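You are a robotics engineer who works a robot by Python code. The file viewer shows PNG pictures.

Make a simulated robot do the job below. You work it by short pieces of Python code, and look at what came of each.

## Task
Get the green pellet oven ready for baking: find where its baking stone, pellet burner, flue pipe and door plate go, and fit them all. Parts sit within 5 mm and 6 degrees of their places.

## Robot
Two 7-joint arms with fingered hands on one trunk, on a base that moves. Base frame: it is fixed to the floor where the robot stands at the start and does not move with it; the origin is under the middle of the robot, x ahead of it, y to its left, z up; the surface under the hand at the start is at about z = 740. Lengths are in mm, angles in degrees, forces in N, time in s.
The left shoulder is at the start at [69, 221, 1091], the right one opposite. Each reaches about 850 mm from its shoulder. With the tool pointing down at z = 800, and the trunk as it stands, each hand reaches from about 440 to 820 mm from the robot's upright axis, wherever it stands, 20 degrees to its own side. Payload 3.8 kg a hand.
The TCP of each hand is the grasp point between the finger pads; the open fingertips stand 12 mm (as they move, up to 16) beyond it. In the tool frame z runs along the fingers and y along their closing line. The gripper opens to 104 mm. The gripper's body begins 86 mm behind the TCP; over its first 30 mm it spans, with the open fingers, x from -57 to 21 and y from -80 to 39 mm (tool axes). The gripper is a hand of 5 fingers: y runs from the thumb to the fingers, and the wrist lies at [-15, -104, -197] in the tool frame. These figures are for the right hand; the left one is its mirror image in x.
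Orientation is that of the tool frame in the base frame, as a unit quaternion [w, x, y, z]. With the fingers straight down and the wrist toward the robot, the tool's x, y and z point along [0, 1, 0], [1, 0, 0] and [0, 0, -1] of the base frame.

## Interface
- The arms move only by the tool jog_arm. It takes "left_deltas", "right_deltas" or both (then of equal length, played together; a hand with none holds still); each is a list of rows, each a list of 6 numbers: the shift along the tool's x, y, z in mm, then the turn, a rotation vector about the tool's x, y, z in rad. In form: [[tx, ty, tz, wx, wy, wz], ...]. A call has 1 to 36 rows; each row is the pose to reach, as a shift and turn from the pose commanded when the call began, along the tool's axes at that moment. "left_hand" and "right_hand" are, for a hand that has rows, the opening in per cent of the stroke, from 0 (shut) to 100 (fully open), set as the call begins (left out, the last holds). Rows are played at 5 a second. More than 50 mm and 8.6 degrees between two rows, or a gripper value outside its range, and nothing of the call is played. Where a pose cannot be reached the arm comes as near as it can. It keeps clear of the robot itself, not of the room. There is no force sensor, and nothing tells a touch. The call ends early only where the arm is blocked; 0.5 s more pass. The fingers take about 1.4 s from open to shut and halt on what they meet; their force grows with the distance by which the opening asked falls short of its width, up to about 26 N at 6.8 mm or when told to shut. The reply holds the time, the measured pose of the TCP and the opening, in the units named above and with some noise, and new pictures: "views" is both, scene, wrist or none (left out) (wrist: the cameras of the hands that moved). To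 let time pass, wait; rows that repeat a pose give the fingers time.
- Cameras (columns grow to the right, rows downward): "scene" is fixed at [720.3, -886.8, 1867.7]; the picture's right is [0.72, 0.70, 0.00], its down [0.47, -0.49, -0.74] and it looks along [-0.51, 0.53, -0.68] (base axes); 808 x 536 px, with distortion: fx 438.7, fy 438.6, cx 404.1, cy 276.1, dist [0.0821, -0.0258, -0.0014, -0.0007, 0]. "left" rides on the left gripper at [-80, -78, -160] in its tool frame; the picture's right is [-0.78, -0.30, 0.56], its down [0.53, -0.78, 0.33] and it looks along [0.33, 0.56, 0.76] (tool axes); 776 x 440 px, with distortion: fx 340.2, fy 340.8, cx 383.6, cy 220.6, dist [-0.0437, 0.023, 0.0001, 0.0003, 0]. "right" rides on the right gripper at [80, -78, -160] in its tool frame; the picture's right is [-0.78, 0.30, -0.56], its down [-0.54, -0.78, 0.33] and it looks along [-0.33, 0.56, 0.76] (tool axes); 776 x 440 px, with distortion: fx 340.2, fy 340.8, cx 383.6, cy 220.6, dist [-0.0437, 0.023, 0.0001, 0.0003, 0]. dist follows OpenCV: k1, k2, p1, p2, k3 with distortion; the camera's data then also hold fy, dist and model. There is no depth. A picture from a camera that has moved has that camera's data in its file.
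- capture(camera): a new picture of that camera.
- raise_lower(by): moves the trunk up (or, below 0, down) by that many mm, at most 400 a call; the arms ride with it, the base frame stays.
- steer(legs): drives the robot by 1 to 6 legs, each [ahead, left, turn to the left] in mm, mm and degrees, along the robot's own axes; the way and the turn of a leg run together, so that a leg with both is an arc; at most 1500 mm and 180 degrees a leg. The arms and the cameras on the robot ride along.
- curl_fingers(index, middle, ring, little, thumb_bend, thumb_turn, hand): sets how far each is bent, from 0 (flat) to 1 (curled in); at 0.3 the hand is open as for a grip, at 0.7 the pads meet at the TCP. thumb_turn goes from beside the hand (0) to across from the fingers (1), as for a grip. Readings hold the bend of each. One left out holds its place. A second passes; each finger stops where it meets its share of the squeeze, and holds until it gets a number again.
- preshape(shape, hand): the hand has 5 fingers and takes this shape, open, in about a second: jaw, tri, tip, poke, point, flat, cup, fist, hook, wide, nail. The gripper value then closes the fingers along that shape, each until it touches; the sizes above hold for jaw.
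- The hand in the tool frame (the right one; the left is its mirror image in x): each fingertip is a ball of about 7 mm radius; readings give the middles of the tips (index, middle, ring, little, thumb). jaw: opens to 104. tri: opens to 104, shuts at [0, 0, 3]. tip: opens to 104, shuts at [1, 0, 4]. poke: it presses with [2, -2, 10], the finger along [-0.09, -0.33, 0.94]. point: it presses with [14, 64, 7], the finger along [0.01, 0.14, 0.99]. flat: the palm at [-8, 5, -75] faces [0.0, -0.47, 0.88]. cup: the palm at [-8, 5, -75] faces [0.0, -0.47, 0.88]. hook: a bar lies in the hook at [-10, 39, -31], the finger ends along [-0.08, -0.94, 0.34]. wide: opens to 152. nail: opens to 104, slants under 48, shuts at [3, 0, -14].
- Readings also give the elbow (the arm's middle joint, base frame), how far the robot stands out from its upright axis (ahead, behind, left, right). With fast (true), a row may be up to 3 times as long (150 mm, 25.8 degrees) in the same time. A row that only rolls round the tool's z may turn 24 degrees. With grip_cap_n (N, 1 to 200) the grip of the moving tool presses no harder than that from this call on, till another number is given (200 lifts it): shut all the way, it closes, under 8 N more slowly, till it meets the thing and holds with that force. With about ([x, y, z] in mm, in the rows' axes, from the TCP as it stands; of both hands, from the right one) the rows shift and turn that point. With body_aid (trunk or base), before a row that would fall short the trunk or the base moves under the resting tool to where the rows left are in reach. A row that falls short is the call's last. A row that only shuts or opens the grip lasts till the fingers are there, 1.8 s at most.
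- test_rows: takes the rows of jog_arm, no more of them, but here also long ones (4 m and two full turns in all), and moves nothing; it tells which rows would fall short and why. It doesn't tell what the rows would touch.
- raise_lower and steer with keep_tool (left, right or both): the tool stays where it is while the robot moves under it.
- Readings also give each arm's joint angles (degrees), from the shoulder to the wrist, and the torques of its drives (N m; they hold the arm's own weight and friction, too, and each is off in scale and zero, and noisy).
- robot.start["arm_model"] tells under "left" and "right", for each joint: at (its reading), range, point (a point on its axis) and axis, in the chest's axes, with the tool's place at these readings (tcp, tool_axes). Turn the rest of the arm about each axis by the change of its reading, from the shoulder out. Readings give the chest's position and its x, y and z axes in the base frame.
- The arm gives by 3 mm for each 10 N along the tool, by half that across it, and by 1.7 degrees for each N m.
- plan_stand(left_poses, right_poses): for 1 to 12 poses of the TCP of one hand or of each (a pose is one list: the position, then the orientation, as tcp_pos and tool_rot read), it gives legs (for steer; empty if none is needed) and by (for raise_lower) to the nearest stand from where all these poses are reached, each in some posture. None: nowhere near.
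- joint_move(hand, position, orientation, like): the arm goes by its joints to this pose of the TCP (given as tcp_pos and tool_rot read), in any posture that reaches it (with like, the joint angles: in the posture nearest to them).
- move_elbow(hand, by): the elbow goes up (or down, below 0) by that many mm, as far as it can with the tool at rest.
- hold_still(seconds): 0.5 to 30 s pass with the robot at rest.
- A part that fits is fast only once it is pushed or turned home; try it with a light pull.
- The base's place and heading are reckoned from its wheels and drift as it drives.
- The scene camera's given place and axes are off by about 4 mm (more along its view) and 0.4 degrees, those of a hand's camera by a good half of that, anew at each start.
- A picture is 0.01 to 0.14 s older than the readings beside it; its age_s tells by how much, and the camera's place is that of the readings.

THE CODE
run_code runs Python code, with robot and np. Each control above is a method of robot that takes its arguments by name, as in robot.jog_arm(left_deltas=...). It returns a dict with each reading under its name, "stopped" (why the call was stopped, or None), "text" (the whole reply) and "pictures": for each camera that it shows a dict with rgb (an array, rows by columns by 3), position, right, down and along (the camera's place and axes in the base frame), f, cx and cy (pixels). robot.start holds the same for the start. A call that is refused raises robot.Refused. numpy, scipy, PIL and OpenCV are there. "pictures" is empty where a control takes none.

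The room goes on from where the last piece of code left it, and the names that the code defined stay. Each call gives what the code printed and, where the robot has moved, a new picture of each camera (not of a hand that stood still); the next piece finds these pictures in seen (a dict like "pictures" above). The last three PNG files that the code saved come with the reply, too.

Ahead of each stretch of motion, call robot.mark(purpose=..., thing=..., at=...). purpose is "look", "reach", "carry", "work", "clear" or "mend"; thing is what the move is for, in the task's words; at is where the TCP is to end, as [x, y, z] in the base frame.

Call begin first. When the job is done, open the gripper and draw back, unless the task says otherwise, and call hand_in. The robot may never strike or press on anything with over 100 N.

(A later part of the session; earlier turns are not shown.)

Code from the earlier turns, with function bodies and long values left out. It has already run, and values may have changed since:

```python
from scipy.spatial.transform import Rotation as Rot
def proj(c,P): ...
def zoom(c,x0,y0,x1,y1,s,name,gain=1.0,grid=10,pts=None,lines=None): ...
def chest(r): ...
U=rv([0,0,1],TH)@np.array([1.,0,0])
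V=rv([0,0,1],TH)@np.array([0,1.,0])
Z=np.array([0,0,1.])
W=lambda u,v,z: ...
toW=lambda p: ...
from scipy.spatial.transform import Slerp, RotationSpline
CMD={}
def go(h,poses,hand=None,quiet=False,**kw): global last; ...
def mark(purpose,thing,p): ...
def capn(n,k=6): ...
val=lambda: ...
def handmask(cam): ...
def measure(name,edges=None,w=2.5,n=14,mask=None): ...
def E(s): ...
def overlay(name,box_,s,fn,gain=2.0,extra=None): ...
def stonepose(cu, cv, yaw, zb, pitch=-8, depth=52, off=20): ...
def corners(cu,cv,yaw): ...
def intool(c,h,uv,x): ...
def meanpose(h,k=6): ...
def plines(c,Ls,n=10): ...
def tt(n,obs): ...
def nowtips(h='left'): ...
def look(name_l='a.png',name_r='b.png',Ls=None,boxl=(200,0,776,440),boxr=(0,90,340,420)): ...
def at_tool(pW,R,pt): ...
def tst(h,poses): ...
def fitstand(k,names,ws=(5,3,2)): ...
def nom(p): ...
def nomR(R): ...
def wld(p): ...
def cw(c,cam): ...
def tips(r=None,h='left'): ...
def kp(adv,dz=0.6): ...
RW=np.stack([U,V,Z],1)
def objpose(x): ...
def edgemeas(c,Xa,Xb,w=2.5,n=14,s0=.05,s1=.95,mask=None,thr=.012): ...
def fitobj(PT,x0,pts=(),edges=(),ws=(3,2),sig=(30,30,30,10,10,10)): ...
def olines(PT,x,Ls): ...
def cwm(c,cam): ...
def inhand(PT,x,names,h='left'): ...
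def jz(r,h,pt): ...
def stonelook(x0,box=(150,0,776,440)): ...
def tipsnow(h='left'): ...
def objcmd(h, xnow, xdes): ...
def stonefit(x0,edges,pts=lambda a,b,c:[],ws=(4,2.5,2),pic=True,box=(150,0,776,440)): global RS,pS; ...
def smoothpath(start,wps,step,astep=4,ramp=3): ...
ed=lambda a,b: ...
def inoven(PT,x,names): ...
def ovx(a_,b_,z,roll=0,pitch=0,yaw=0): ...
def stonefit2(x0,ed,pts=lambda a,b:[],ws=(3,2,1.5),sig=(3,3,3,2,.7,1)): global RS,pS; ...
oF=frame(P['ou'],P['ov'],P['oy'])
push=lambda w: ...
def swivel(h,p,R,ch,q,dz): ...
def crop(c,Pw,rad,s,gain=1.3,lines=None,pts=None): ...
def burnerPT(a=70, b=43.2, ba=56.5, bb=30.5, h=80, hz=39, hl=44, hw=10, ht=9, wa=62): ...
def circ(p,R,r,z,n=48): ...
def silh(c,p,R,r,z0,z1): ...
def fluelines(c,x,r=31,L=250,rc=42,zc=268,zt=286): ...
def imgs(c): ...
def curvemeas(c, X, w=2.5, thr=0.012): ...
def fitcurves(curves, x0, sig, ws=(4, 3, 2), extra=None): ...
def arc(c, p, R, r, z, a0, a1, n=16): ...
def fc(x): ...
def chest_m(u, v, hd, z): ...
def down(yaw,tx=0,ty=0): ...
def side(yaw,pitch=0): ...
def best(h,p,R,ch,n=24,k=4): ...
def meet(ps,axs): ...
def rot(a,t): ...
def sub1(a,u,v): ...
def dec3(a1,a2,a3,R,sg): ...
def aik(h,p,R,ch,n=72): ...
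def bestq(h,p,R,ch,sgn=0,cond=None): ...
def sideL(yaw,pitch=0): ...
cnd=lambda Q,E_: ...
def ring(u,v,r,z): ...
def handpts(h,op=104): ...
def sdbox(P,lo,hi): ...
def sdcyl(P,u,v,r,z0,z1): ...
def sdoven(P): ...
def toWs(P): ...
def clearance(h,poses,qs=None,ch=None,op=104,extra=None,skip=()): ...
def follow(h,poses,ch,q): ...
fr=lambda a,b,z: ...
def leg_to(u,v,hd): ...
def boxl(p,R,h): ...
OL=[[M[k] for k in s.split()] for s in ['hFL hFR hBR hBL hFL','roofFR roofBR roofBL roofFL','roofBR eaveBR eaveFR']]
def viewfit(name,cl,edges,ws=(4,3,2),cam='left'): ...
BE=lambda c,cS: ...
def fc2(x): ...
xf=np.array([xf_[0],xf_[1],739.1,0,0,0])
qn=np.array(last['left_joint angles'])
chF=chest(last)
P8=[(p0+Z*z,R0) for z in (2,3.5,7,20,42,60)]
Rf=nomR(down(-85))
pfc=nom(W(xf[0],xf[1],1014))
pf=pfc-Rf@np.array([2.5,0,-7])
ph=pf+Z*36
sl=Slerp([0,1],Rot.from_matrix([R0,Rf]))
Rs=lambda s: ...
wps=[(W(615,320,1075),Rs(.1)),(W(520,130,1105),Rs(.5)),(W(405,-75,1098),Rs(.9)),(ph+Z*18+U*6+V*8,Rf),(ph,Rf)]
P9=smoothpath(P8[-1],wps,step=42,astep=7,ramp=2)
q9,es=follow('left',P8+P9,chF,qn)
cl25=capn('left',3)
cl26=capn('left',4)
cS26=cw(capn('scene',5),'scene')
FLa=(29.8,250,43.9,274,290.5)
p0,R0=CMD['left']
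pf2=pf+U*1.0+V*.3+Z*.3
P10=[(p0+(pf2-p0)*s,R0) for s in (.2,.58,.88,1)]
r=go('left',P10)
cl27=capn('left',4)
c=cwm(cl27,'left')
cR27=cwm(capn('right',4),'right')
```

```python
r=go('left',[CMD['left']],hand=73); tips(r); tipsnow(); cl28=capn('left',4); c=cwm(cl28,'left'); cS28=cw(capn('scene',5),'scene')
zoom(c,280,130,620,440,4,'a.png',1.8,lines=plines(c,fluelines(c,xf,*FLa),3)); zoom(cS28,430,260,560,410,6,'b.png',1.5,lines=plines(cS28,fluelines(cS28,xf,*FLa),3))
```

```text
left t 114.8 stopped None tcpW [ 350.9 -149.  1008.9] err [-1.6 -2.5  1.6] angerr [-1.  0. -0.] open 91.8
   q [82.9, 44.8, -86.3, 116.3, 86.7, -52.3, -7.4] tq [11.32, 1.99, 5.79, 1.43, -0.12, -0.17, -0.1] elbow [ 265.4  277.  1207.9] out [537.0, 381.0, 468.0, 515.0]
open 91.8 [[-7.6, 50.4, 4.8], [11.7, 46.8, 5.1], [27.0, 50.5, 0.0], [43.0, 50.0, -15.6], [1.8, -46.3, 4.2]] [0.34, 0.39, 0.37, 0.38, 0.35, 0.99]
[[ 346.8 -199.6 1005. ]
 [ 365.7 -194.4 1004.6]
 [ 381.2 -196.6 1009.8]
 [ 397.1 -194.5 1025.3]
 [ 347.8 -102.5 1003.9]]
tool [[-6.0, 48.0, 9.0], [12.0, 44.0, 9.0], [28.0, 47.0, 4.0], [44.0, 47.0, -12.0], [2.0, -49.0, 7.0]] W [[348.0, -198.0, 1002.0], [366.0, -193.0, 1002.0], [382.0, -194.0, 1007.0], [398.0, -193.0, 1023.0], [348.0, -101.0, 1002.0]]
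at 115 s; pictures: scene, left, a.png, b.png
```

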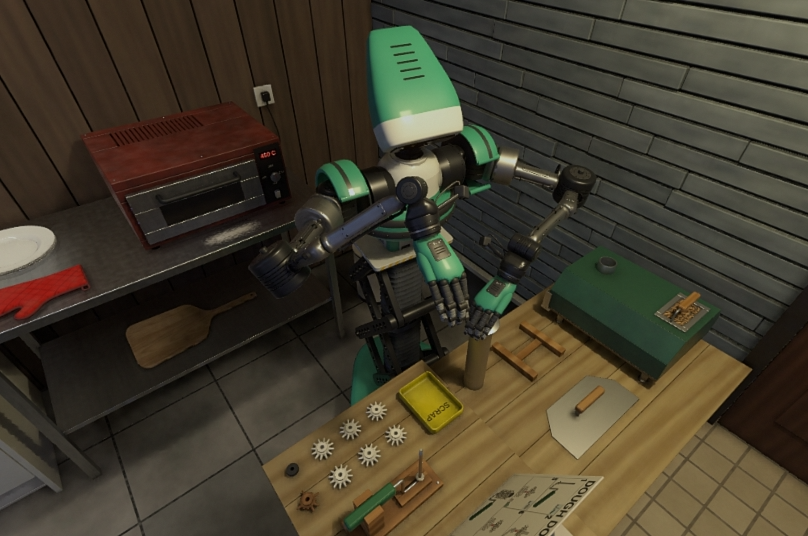

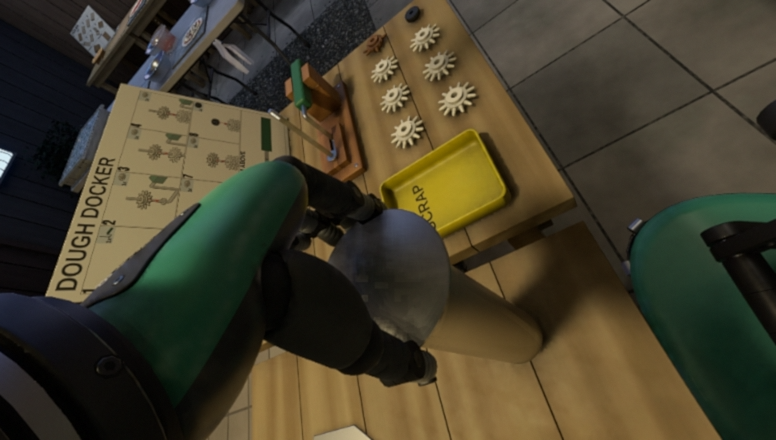

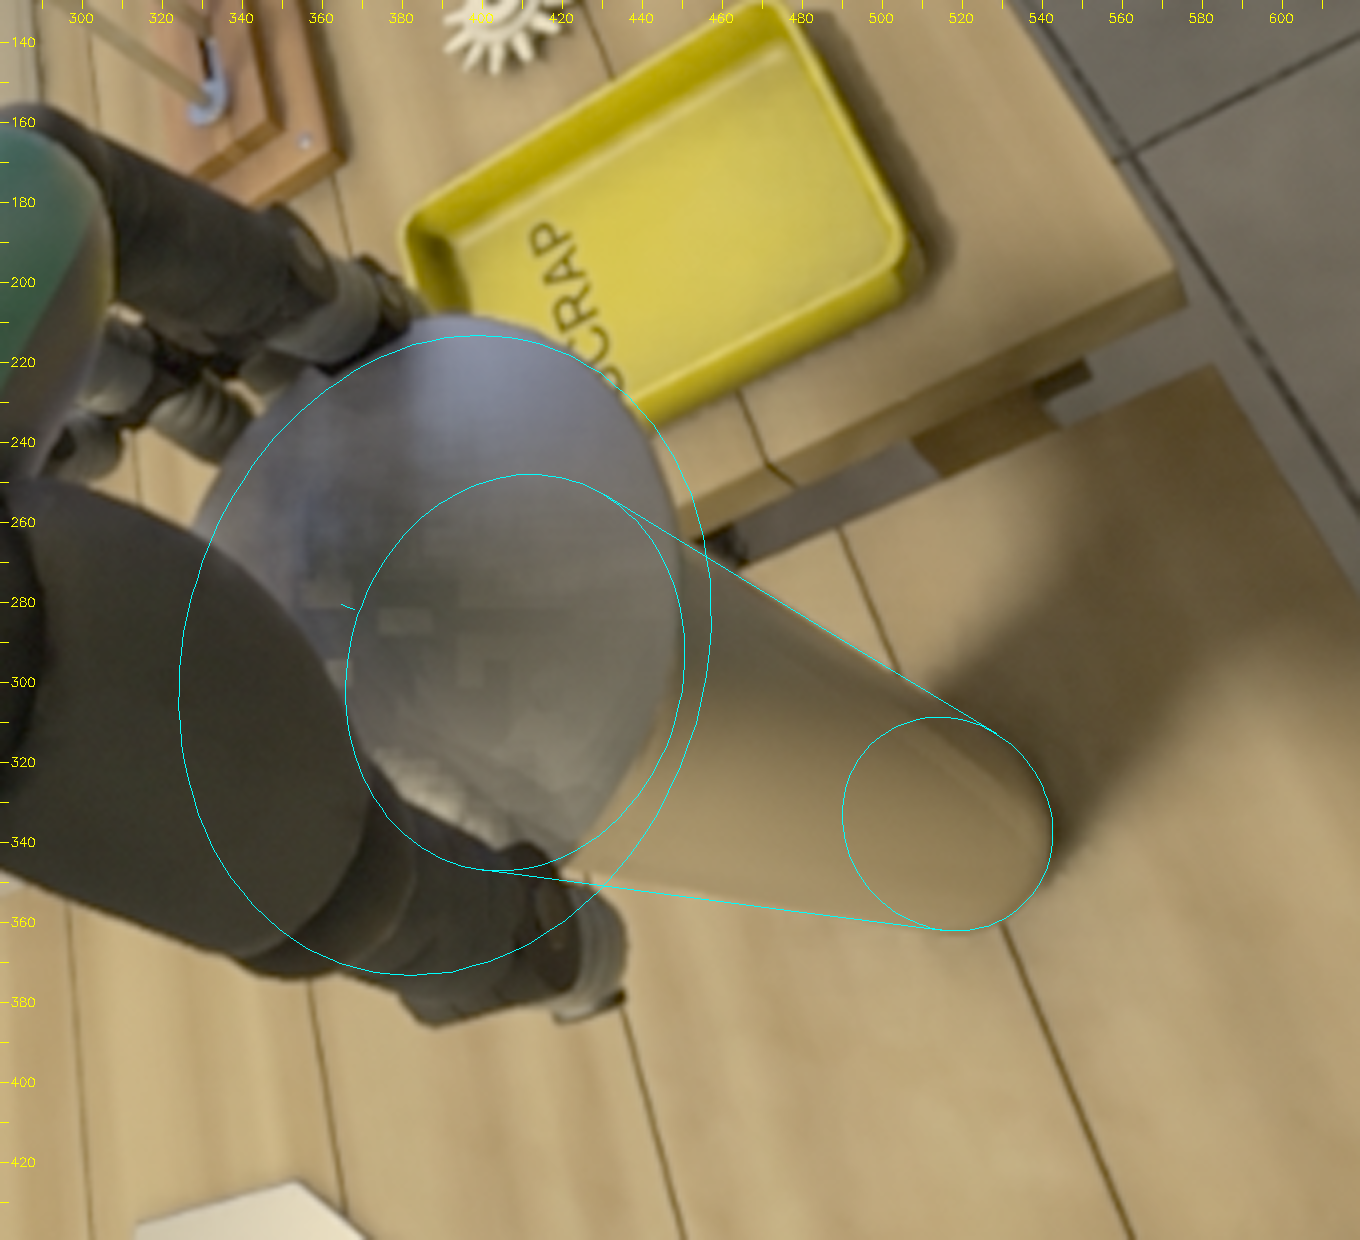

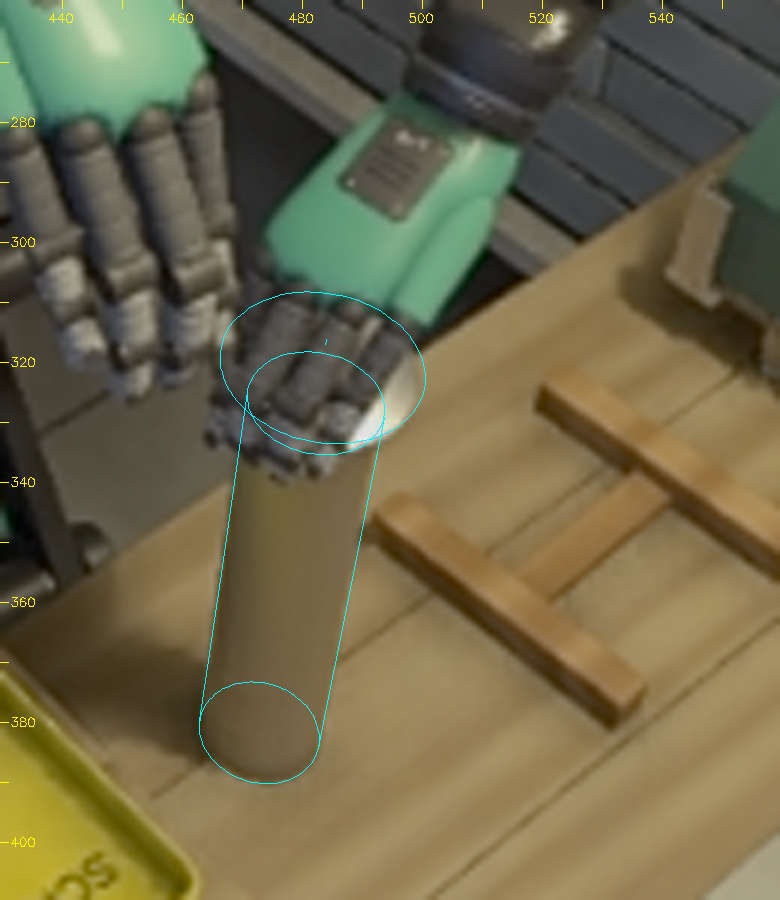

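```python
def fluecurves(x,cams,rim=(-75,175),sil=(10,120),bot=True,rimS=None):
    p,R=objpose(np.r_[x[:5],0]); out=[]
    for c_,kind in cams:
        if kind=='hand':
            for a,b in silh(c_,p,R,29.8,*sil): out.append((c_,np.linspace(a,b,12)))
            if bot: out.append((c_,arc(c_,p,R,29.8,0,-75,75,14)))
            out.append((c_,arc(c_,p,R,43.9,274,*rim,26)))
        else:
            for a,b in silh(c_,p,R,29.8,10,190): out.append((c_,np.linspace(a,b,12)))
            if bot: out.append((c_,arc(c_,p,R,29.8,0,-70,70,8)))
    return out
cl28=capn('left',5); c=cwm(cl28,'left'); c['mask']=None; c27=cwm(cl27,'left'); c27['mask']=None
for a in (-90,-45,0,45,90,135,180): print(a,proj(c,arc(c,*objpose(xf),43.9,274,a,a,1)))
zoom(c,300,170,570,400,5,'a.png',2.0); zoom(c27,300,170,570,400,5,'b.png',2.0); tipsnow(); print(toW(meanpose('left')[0]))
```

```text
-90 [[355.2 366. ]]
-45 [[409.8 366.5]]
0 [[452.9 312.5]]
45 [[448.9 245.5]]
90 [[408.4 214. ]]
135 [[362.1 226.2]]
180 [[330.7 268.3]]
tool [[-6.0, 48.0, 9.0], [12.0, 44.0, 9.0], [28.0, 47.0, 4.0], [44.0, 47.0, -12.0], [2.0, -49.0, 7.0]] W [[348.0, -198.0, 1002.0], [366.0, -193.0, 1002.0], [382.0, -194.0, 1007.0], [398.0, -193.0, 1023.0], [348.0, -101.0, 1002.0]]
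[ 350.7 -150.  1009.8]
at 115 s; pictures: scene, a.png, b.png
```

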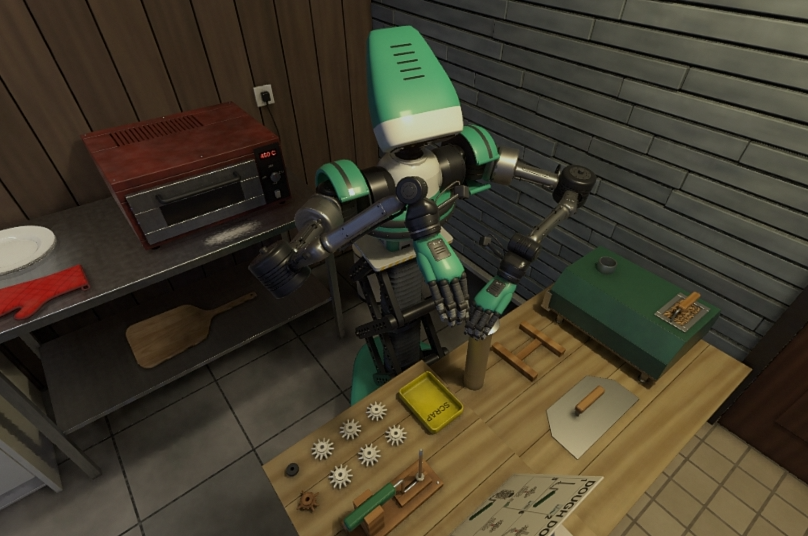

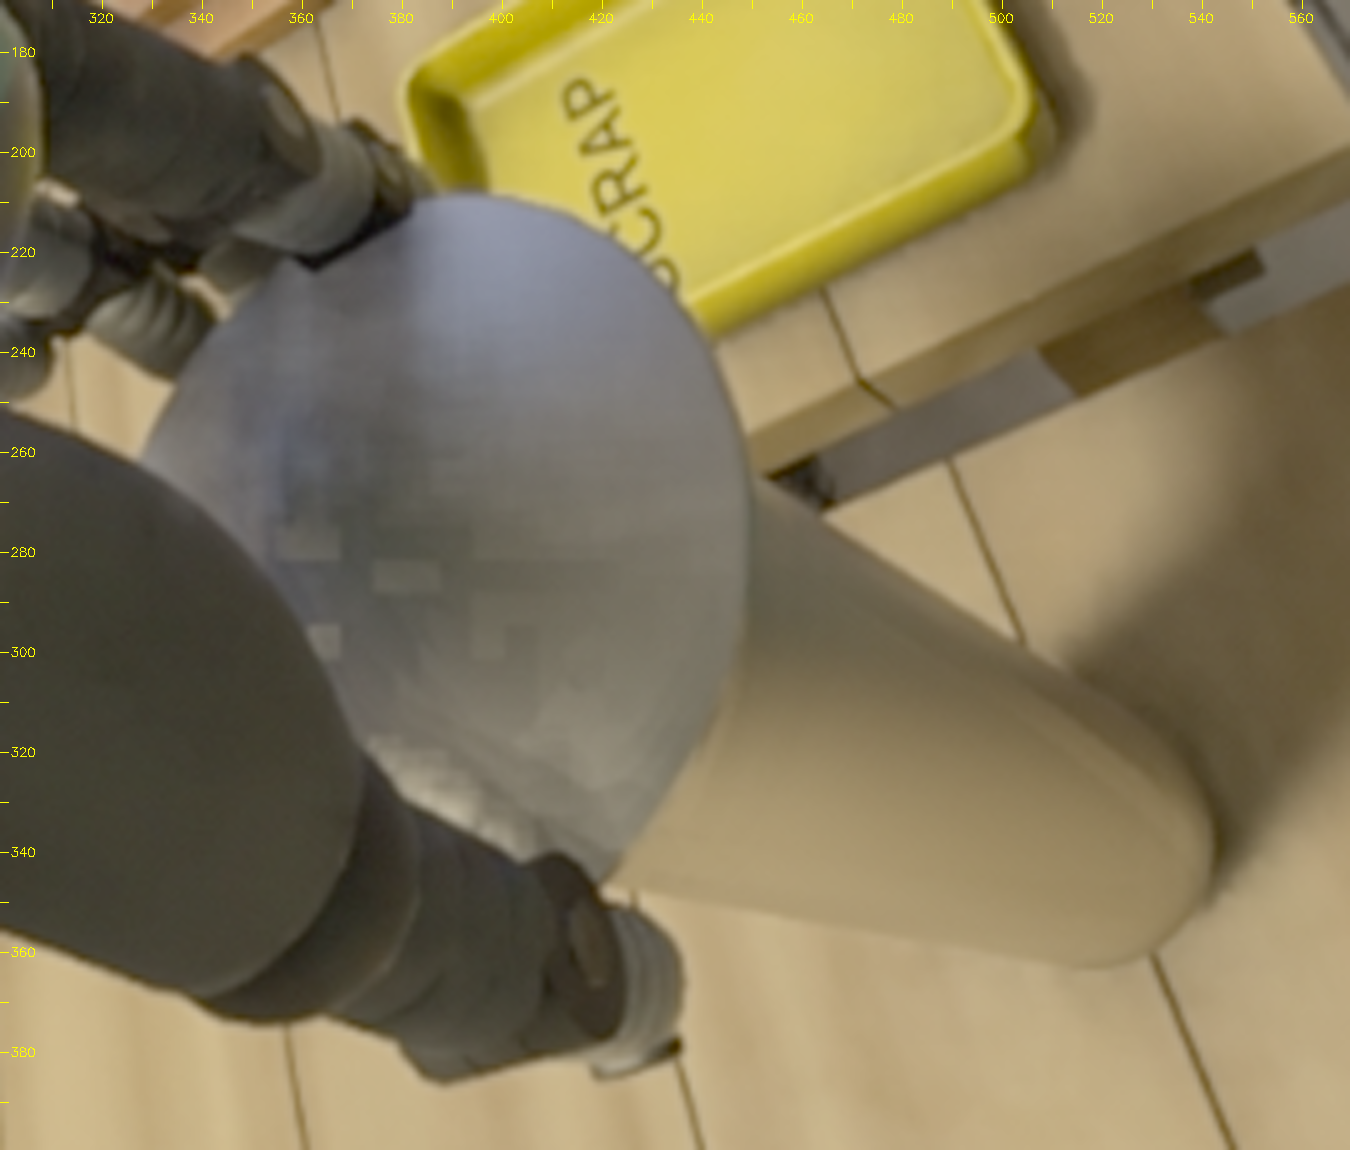

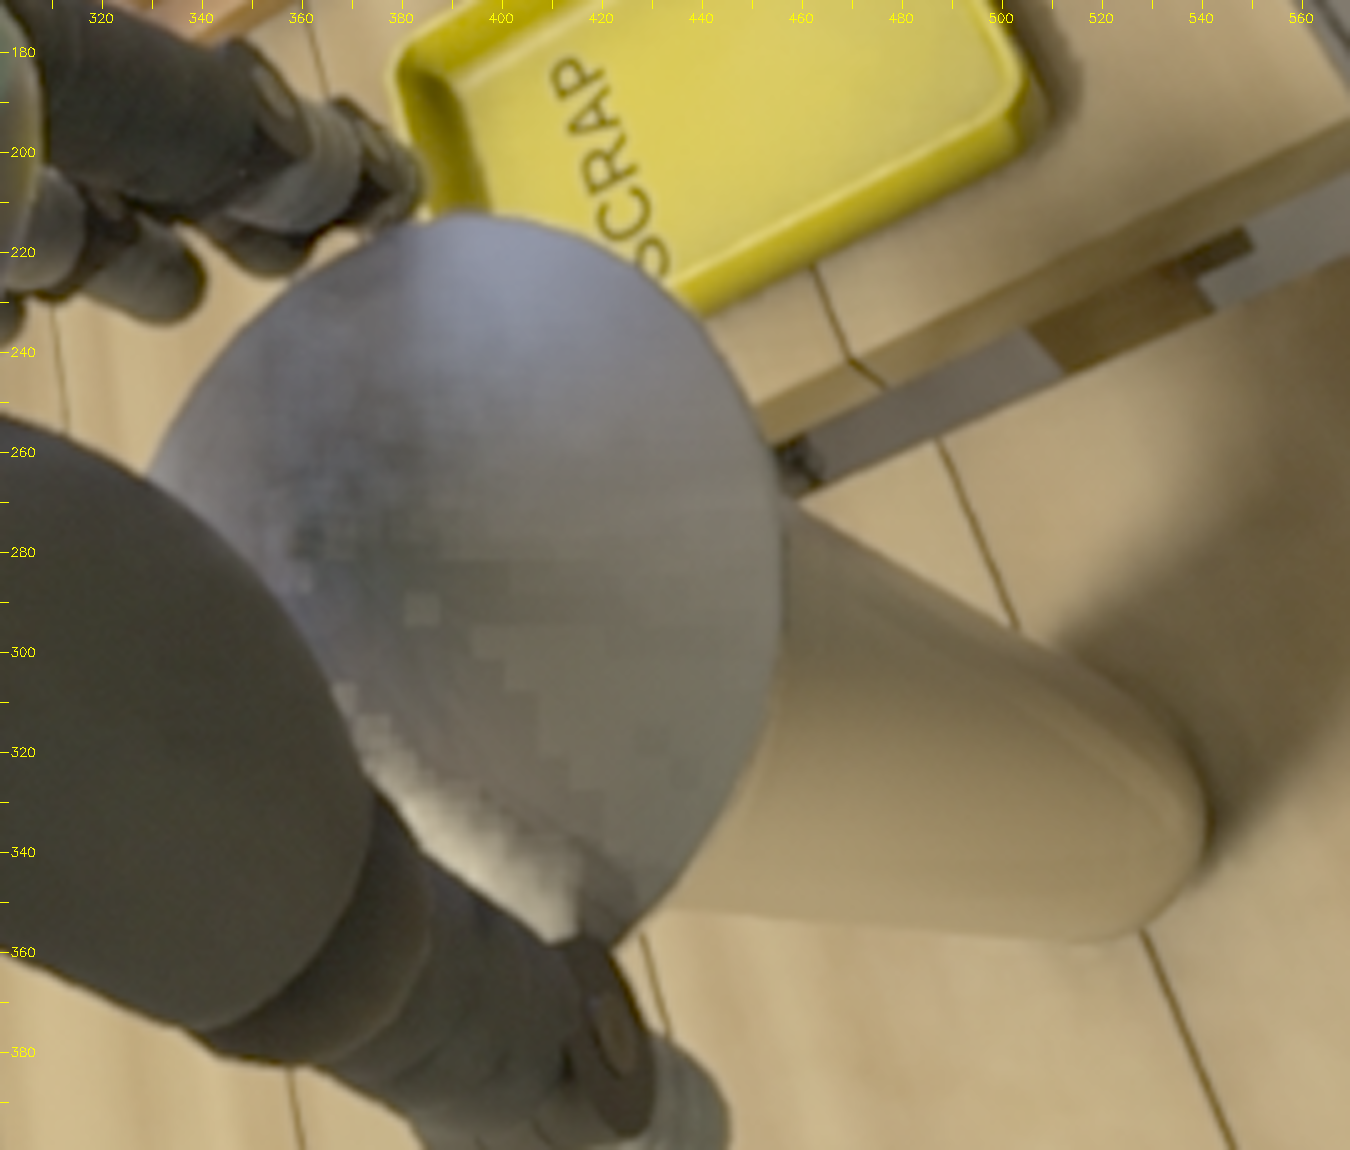

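```python
def fluefit(x0,cams,ws=(8,5,3,2),sig=(10,10,5,4,4),**kw):
    x=fitcurves(lambda x:fluecurves(x,cams,**kw),np.array(x0)[:5],sig,ws=ws); return np.r_[x,0]
FP=dict(foot=(0,0,0),rim=(0,0,274),top=(0,0,250))
xa=fluefit(xf,[(c27,'hand')],rim=(-25,170),sig=(3,3,.5,.3,.3))
xf2=fluefit(xf+[0,0,0,1.2,0,0],[(c,'hand'),(cS28,'scene')],rim=(-20,95),sig=(5,5,1,4,4)); inhand(FP,xf2,['rim','foot'])
zoom(c,300,170,570,400,5,'a.png',2.0,lines=plines(c,fluelines(c,xf2,*FLa),3))
```

```text
x [352.8, -145.65, 738.86, -0.21, 0.06] sd [0.26, 0.21, 0.35, 0.06, 0.06] rms 0.61 n [12, 12, 13, 25]
x [354.08, -145.3, 739.84, 1.17, 0.21] sd [0.26, 0.22, 0.67, 0.08, 0.06] rms 0.6 n [12, 12, 12, 25, 11, 11, 7]
rim [ 5.1  1.8 -4. ]
foot [  5.7  -9.3 269.8]
at 115 s; pictures: a.png
```

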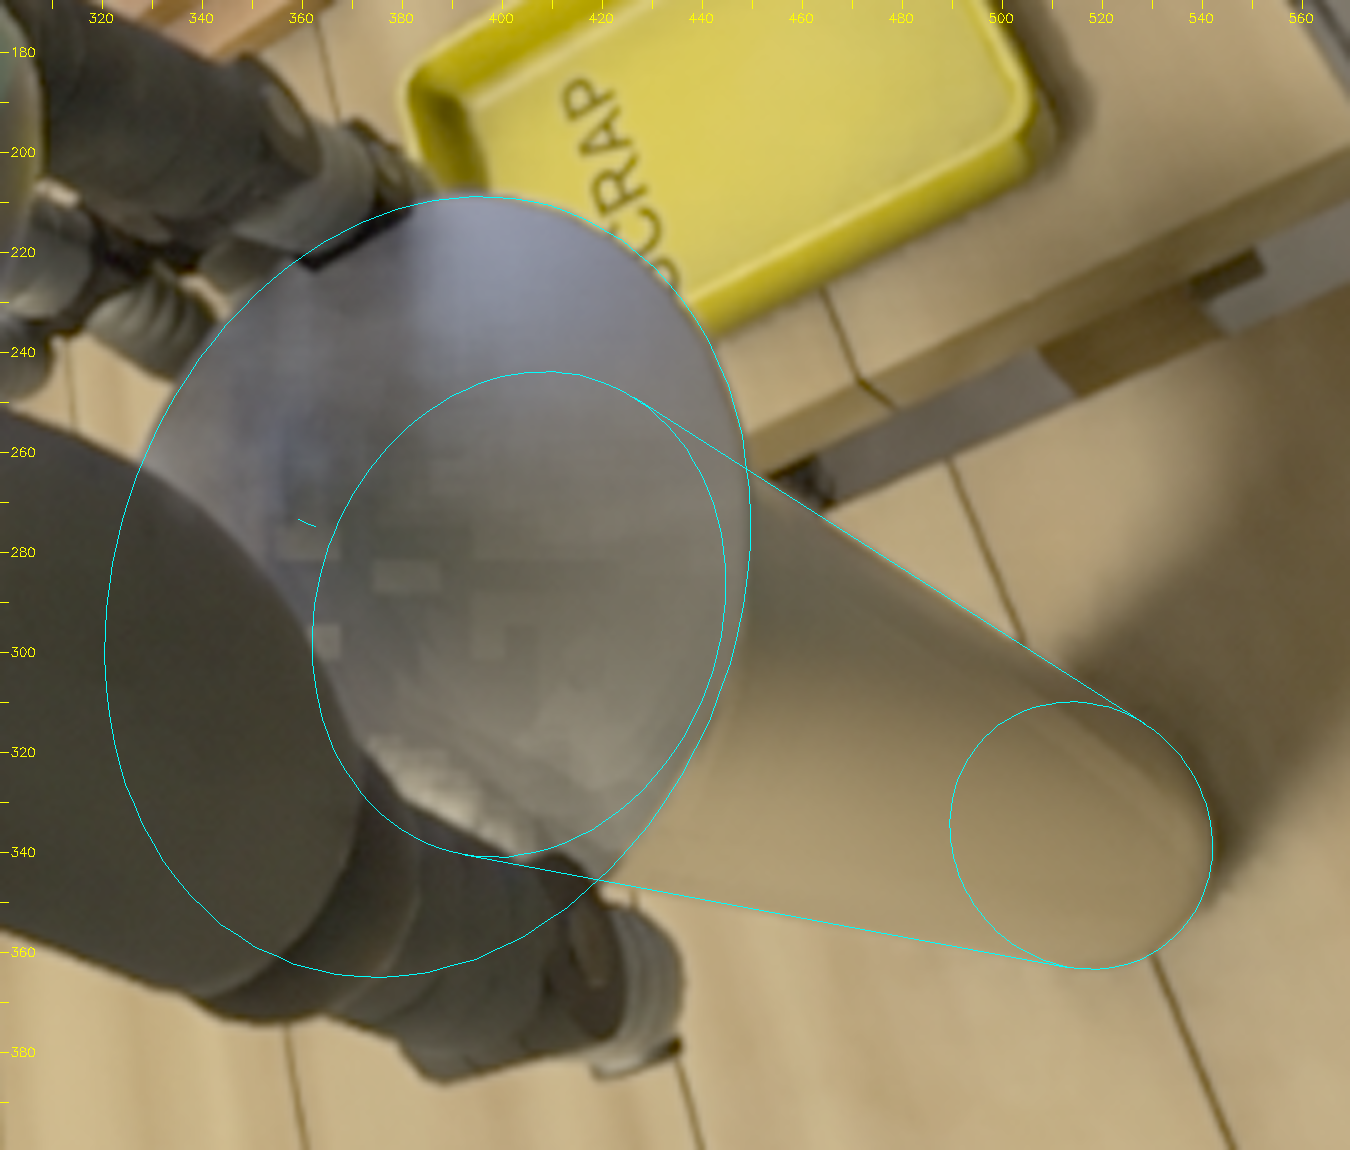

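```python
p0,R0=CMD['left']; mark('carry','flue pipe',W(392,376.5,1200))
r=go('left',[(p0+Z*z,R0) for z in (3,7,11,13)]); tips(r)
cl29=capn('left',4); c=cwm(cl29,'left'); c['mask']=None; cS29=cw(capn('scene',5),'scene')
xf3=fluefit(xf2+[0,0,10,0,0,0],[(c,'hand'),(cS29,'scene')],rim=(-20,95),sig=(10,10,5,4,4)); inhand(FP,xf3,['rim','foot'])
zoom(c,300,170,570,400,5,'a.png',2.0,lines=plines(c,fluelines(c,xf3,*FLa),3)); zoom(cS29,430,260,560,410,6,'b.png',1.5,lines=plines(cS29,fluelines(cS29,xf3,*FLa),3))
```

```text
left t 116.0 stopped None tcpW [ 351.5 -147.2 1019.7] err [-1.  -0.7 -0.6] angerr [-0.2  0.1  0.2] open 90.9
   q [84.2, 44.5, -85.4, 116.4, 87.8, -54.4, -6.7] tq [14.32, 0.09, 8.61, 1.8, 0.2, 1.03, 0.07] elbow [ 268.5  276.  1212.5] out [538.0, 381.0, 467.0, 515.0]
open 90.9 [[-6.5, 49.5, 4.2], [11.7, 46.8, 5.1], [27.0, 50.5, 0.0], [42.8, 50.5, -15.0], [1.7, -48.1, 4.0]] [0.35, 0.39, 0.37, 0.38, 0.35, 0.99]
[[ 348.5 -196.8 1015.7]
 [ 366.4 -192.5 1014.8]
 [ 382.  -194.7 1019.9]
 [ 397.8 -193.2 1034.8]
 [ 347.9  -98.9 1015.5]]
x [363.27, -132.11, 750.49, 3.78, -1.72] sd [0.27, 0.21, 0.99, 0.1, 0.05] rms 0.63 n [12, 12, 14, 26, 12, 11, 6]
rim [ 5.4  1.  -3.4]
foot [ 16.3 -17.7 269.8]
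at 116 s; pictures: scene, left, a.png, b.png
```

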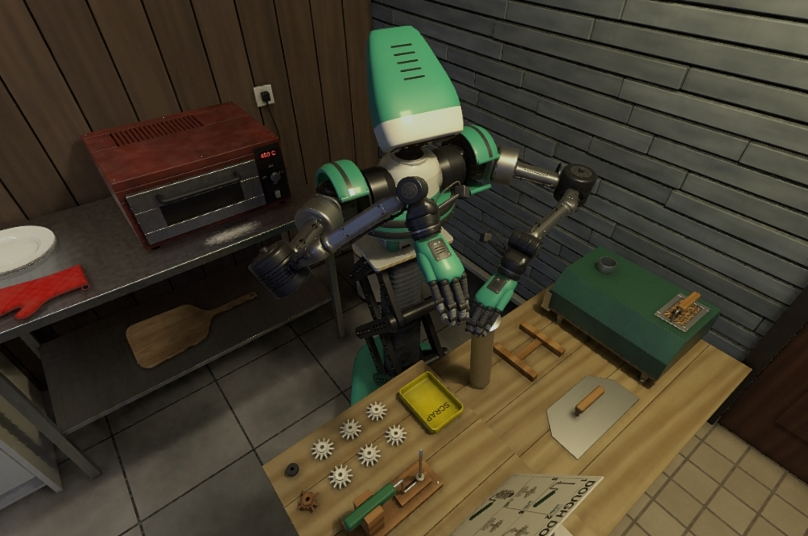

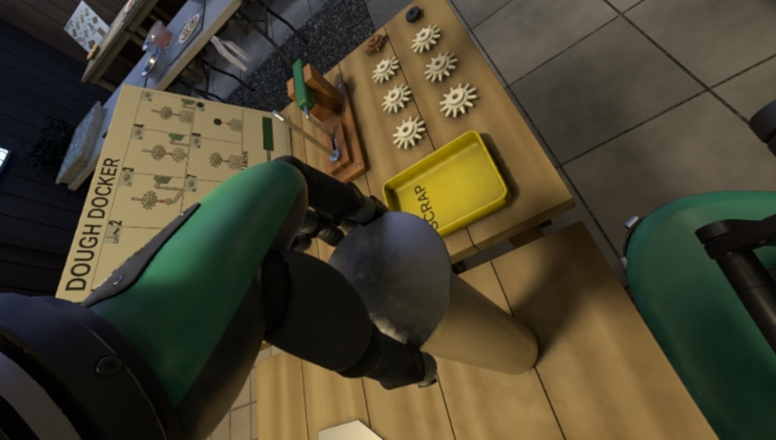

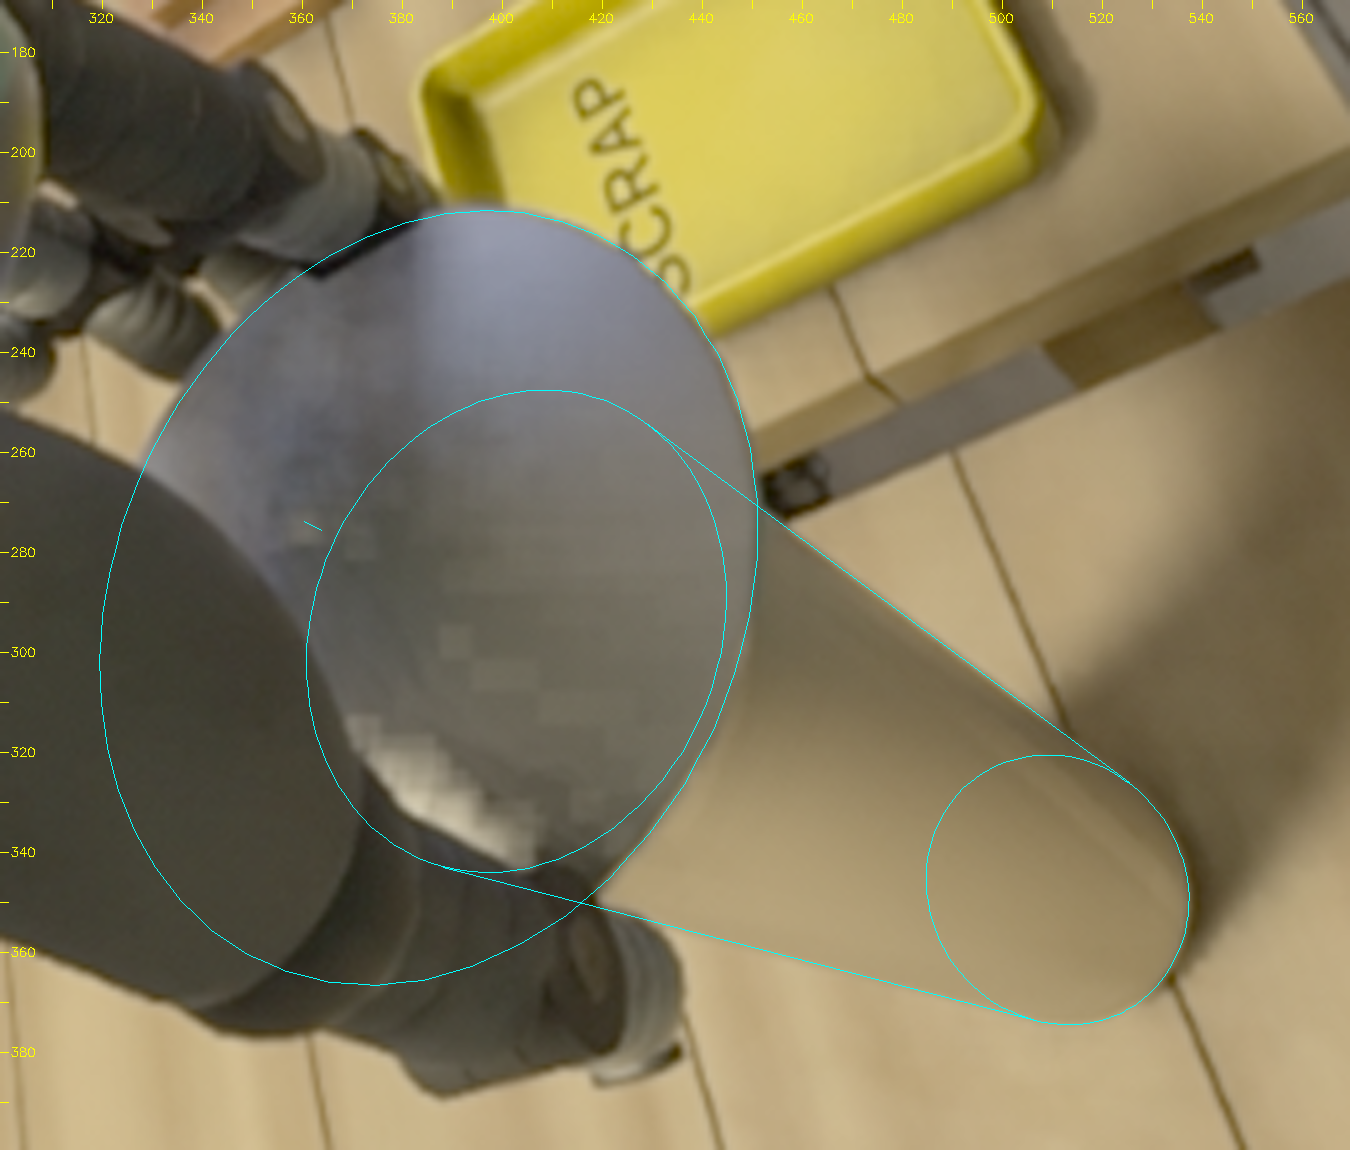

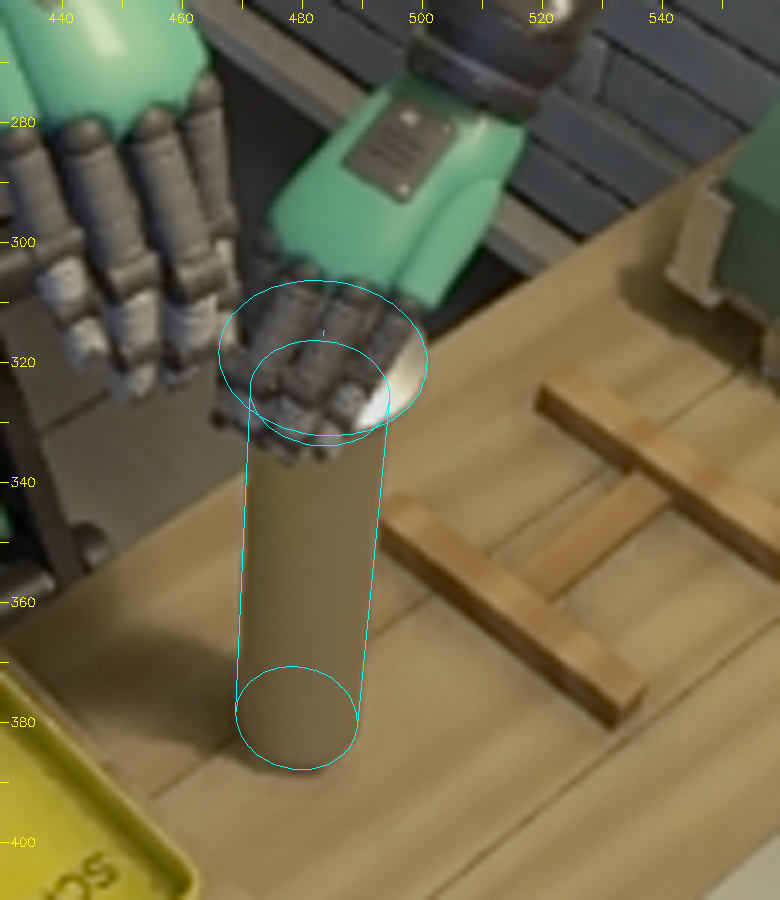

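```python
def flueshot(x0,rim=(-20,95),scene=True,**kw):
    global c,cS_
    c=cwm(capn('left',3),'left'); c['mask']=None; cS_=cw(capn('scene',4),'scene')
    x=fluefit(x0,[(c,'hand')]+([(cS_,'scene')] if scene else []),rim=rim,sig=(15,15,5,4,4),**kw); inhand(FP,x,['rim','foot']); return x
r=robot.hold_still(seconds=.7); last=r; print(r['t'],r['left_opening'],r['left_fingertips'])
xf4=flueshot(xf3,ws=(12,8,5,3,2))
zoom(c,300,170,570,400,4,'a.png',2.0,lines=plines(c,fluelines(c,xf4,*FLa),3))
```

```text
116.7 90.9 [[-6.5, 49.5, 4.2], [11.7, 46.8, 5.1], [27.0, 50.5, 0.0], [42.8, 50.5, -15.0], [1.7, -48.1, 4.0]]
x [360.32, -132.28, 750.67, 3.72, -1.15] sd [0.26, 0.21, 0.97, 0.1, 0.06] rms 0.56 n [12, 12, 13, 26, 12, 11, 6]
rim [ 5.3  0.8 -3.8]
foot [ 13.4 -17.8 269.5]
at 117 s; pictures: scene, a.png
```

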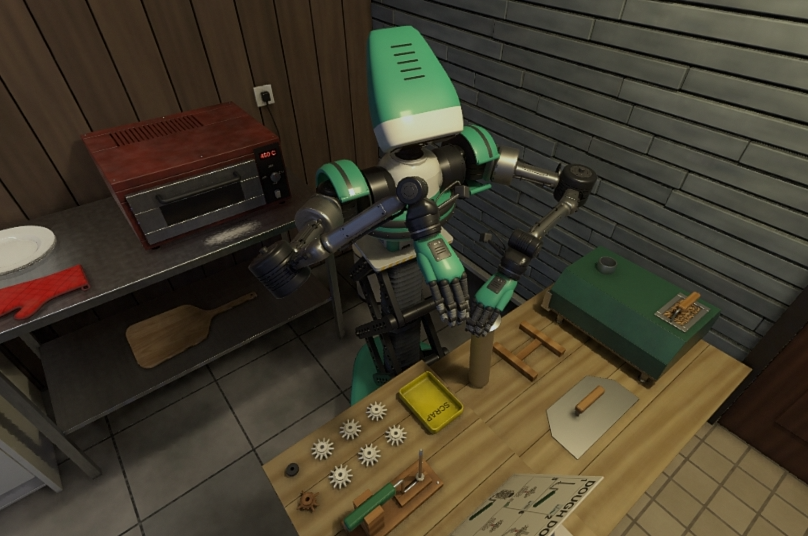

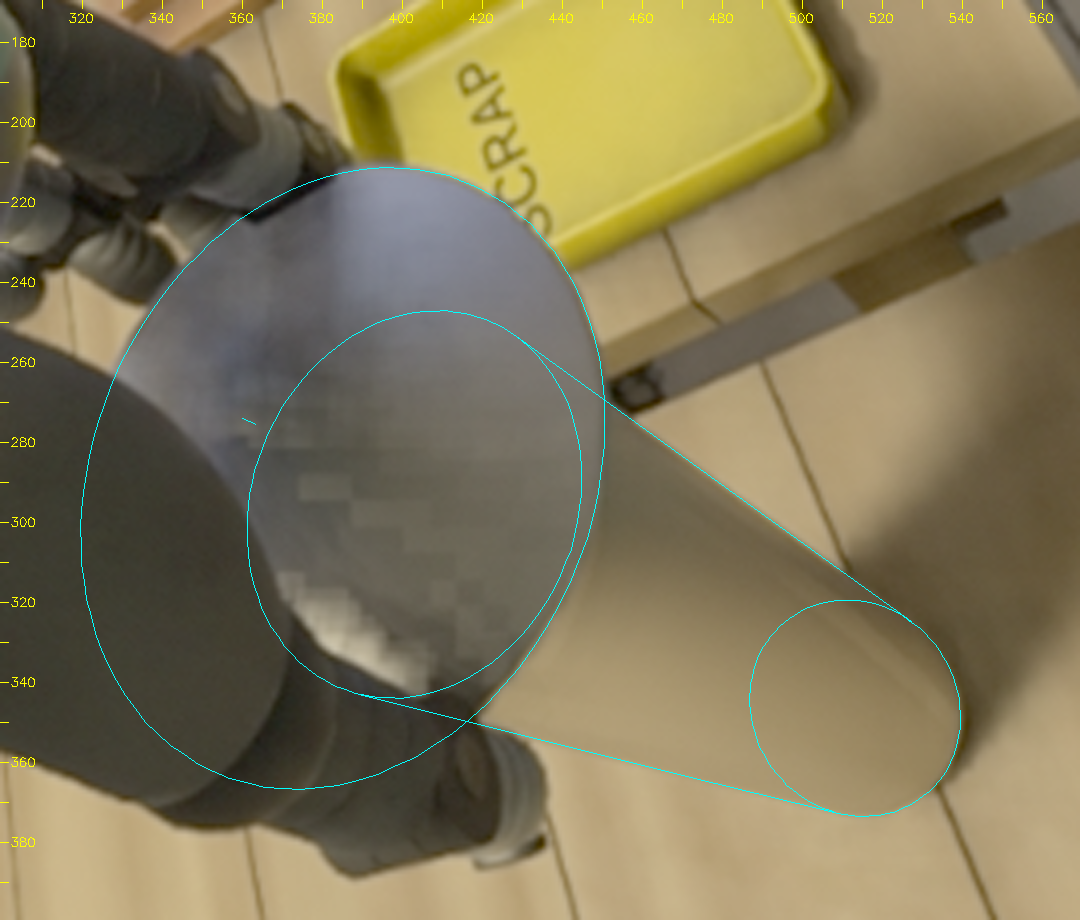

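```python
P=val(); cU,cV=toW(oF(P['cu'],0,0))[:2]; print(cU,cV)
xm=(xf3+xf4)/2; xm[4]=-1.2
xT=np.array([cU,cV,960+14,0,0,55]); pT,RT=objcmd('left',xm,xT); print(toW(pT),toW(RT[:,1]),toW(RT[:,2]))
p0,R0=CMD['left']; sl=Slerp([0,1],Rot.from_matrix([R0,RT])); Rs=lambda s:sl(s).as_matrix()
wps=[(W(355,-135,1075),Rs(.05)),(W(372,-40,1185),Rs(.28)),(W(390,130,1255),Rs(.62)),(pT-V*80+Z*17,Rs(.92)),(pT,RT)]
P11=smoothpath(CMD['left'],wps,step=30,astep=5,ramp=5)
q11,es=follow('left',P11,chest(last),np.array(last['left_joint angles']))
load=np.array([(13,-17,270-30,30),(10,-10,150,30)],float)
print(len(P11),es.max(),q11[::5],q11[-1],clearance('left',P11[3:],q11[3:],chest(last),op=88,extra=load,skip=('flue',)),tst('left',P11))
```

```text
392.2257055971255 376.55958376972734
[ 387.1  374.6 1244.2] [ 0.9 -0.5  0.1] [ 0.  -0.1 -1. ]
27 0.02046953772675002 [[ 84.6  44.8 -85.1 116.5  88.4 -54.9  -6.9]
 [ 92.5  50.3 -78.2 119.3  96.7 -62.7  -2.2]
 [100.2  67.  -69.8 119.9 107.6 -73.1  -1. ]
 [104.   83.3 -65.4 114.2 112.5 -82.3  -5.6]
 [104.6  97.2 -64.6 105.  111.4 -87.2 -13.3]
 [103.7 101.5 -66.4  93.9 110.4 -88.3 -23.8]] [103.7 101.6 -66.5  93.4 110.4 -88.3 -24.3] {'table': (56, 0, 'load0'), 'bench': (92, 0, 'load0'), 'wall': (111, 23, 'hand17'), 'oven': (42, 23, 'load0'), 'collar': (13, 23, 'load0'), 'rest': (83, 0, 'load0')} every row is in reach
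at 117 s; pictures: scene
```

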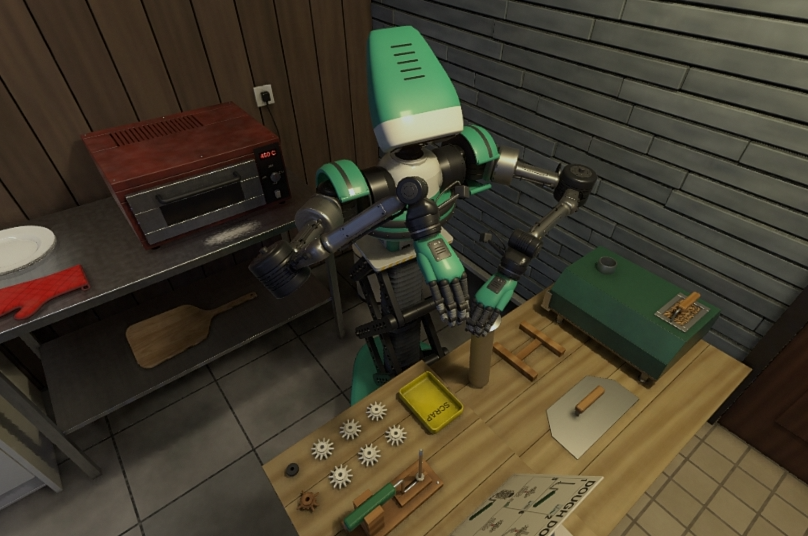

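```python
r=go('left',P11); tips(r)
xT0=np.r_[xT[:3],0,0,0]
xf5=flueshot(xT0,ws=(10,6,4,3,2))
def collarl(c): 
    p=W(cU,cV,0); return [circ(p,RW,25.2,960),circ(p,RW,27.2,956),circ(p,RW,27.2,930.5)]
zoom(c,330,170,640,440,4.5,'a.png',1.8,lines=plines(c,fluelines(c,xf5,*FLa)+collarl(c)+OL[1:],3)); zoom(cS_,570,140,690,300,7,'b.png',1.5,lines=plines(cS_,fluelines(cS_,xf5,*FLa)+collarl(cS_),3)); zoom(c,440,260,600,400,8,'c.png',1.8)
```

```text
left t 122.5 stopped None tcpW [ 386.2  374.1 1243.9] err [-0.9 -0.5 -0.3] angerr [-0.4 -0.2  0.1] open 90.9
   q [101.1, 102.0, -64.0, 93.7, 111.2, -87.9, -24.1] tq [5.14, -1.92, 7.89, 0.58, 0.48, 1.14, 0.09] elbow [  23.6  415.2 1252.9] out [537.0, 381.0, 632.0, 514.0]
open 90.9 [[-5.6, 46.7, 5.5], [11.7, 46.8, 5.1], [27.0, 50.5, 0.0], [42.8, 50.5, -15.0], [1.5, -47.7, 3.9]] [0.36, 0.39, 0.37, 0.38, 0.35, 0.99]
[[ 423.5  346.  1241.8]
 [ 432.2  361.  1241.7]
 [ 442.9  372.7 1246.6]
 [ 450.1  387.2 1261.1]
 [ 345.4  399.2 1236.6]]
x [383.23, 382.42, 974.2, 0.83, 0.87] sd [0.25, 0.2, 0.74, 0.06, 0.09] rms 0.54 n [12, 12, 11, 26, 12, 12, 8]
rim [ 6.4 -0.8 -4.5]
foot [ 17.4 -25.1 268.2]
at 123 s; pictures: scene, left, a.png, b.png, c.png
```

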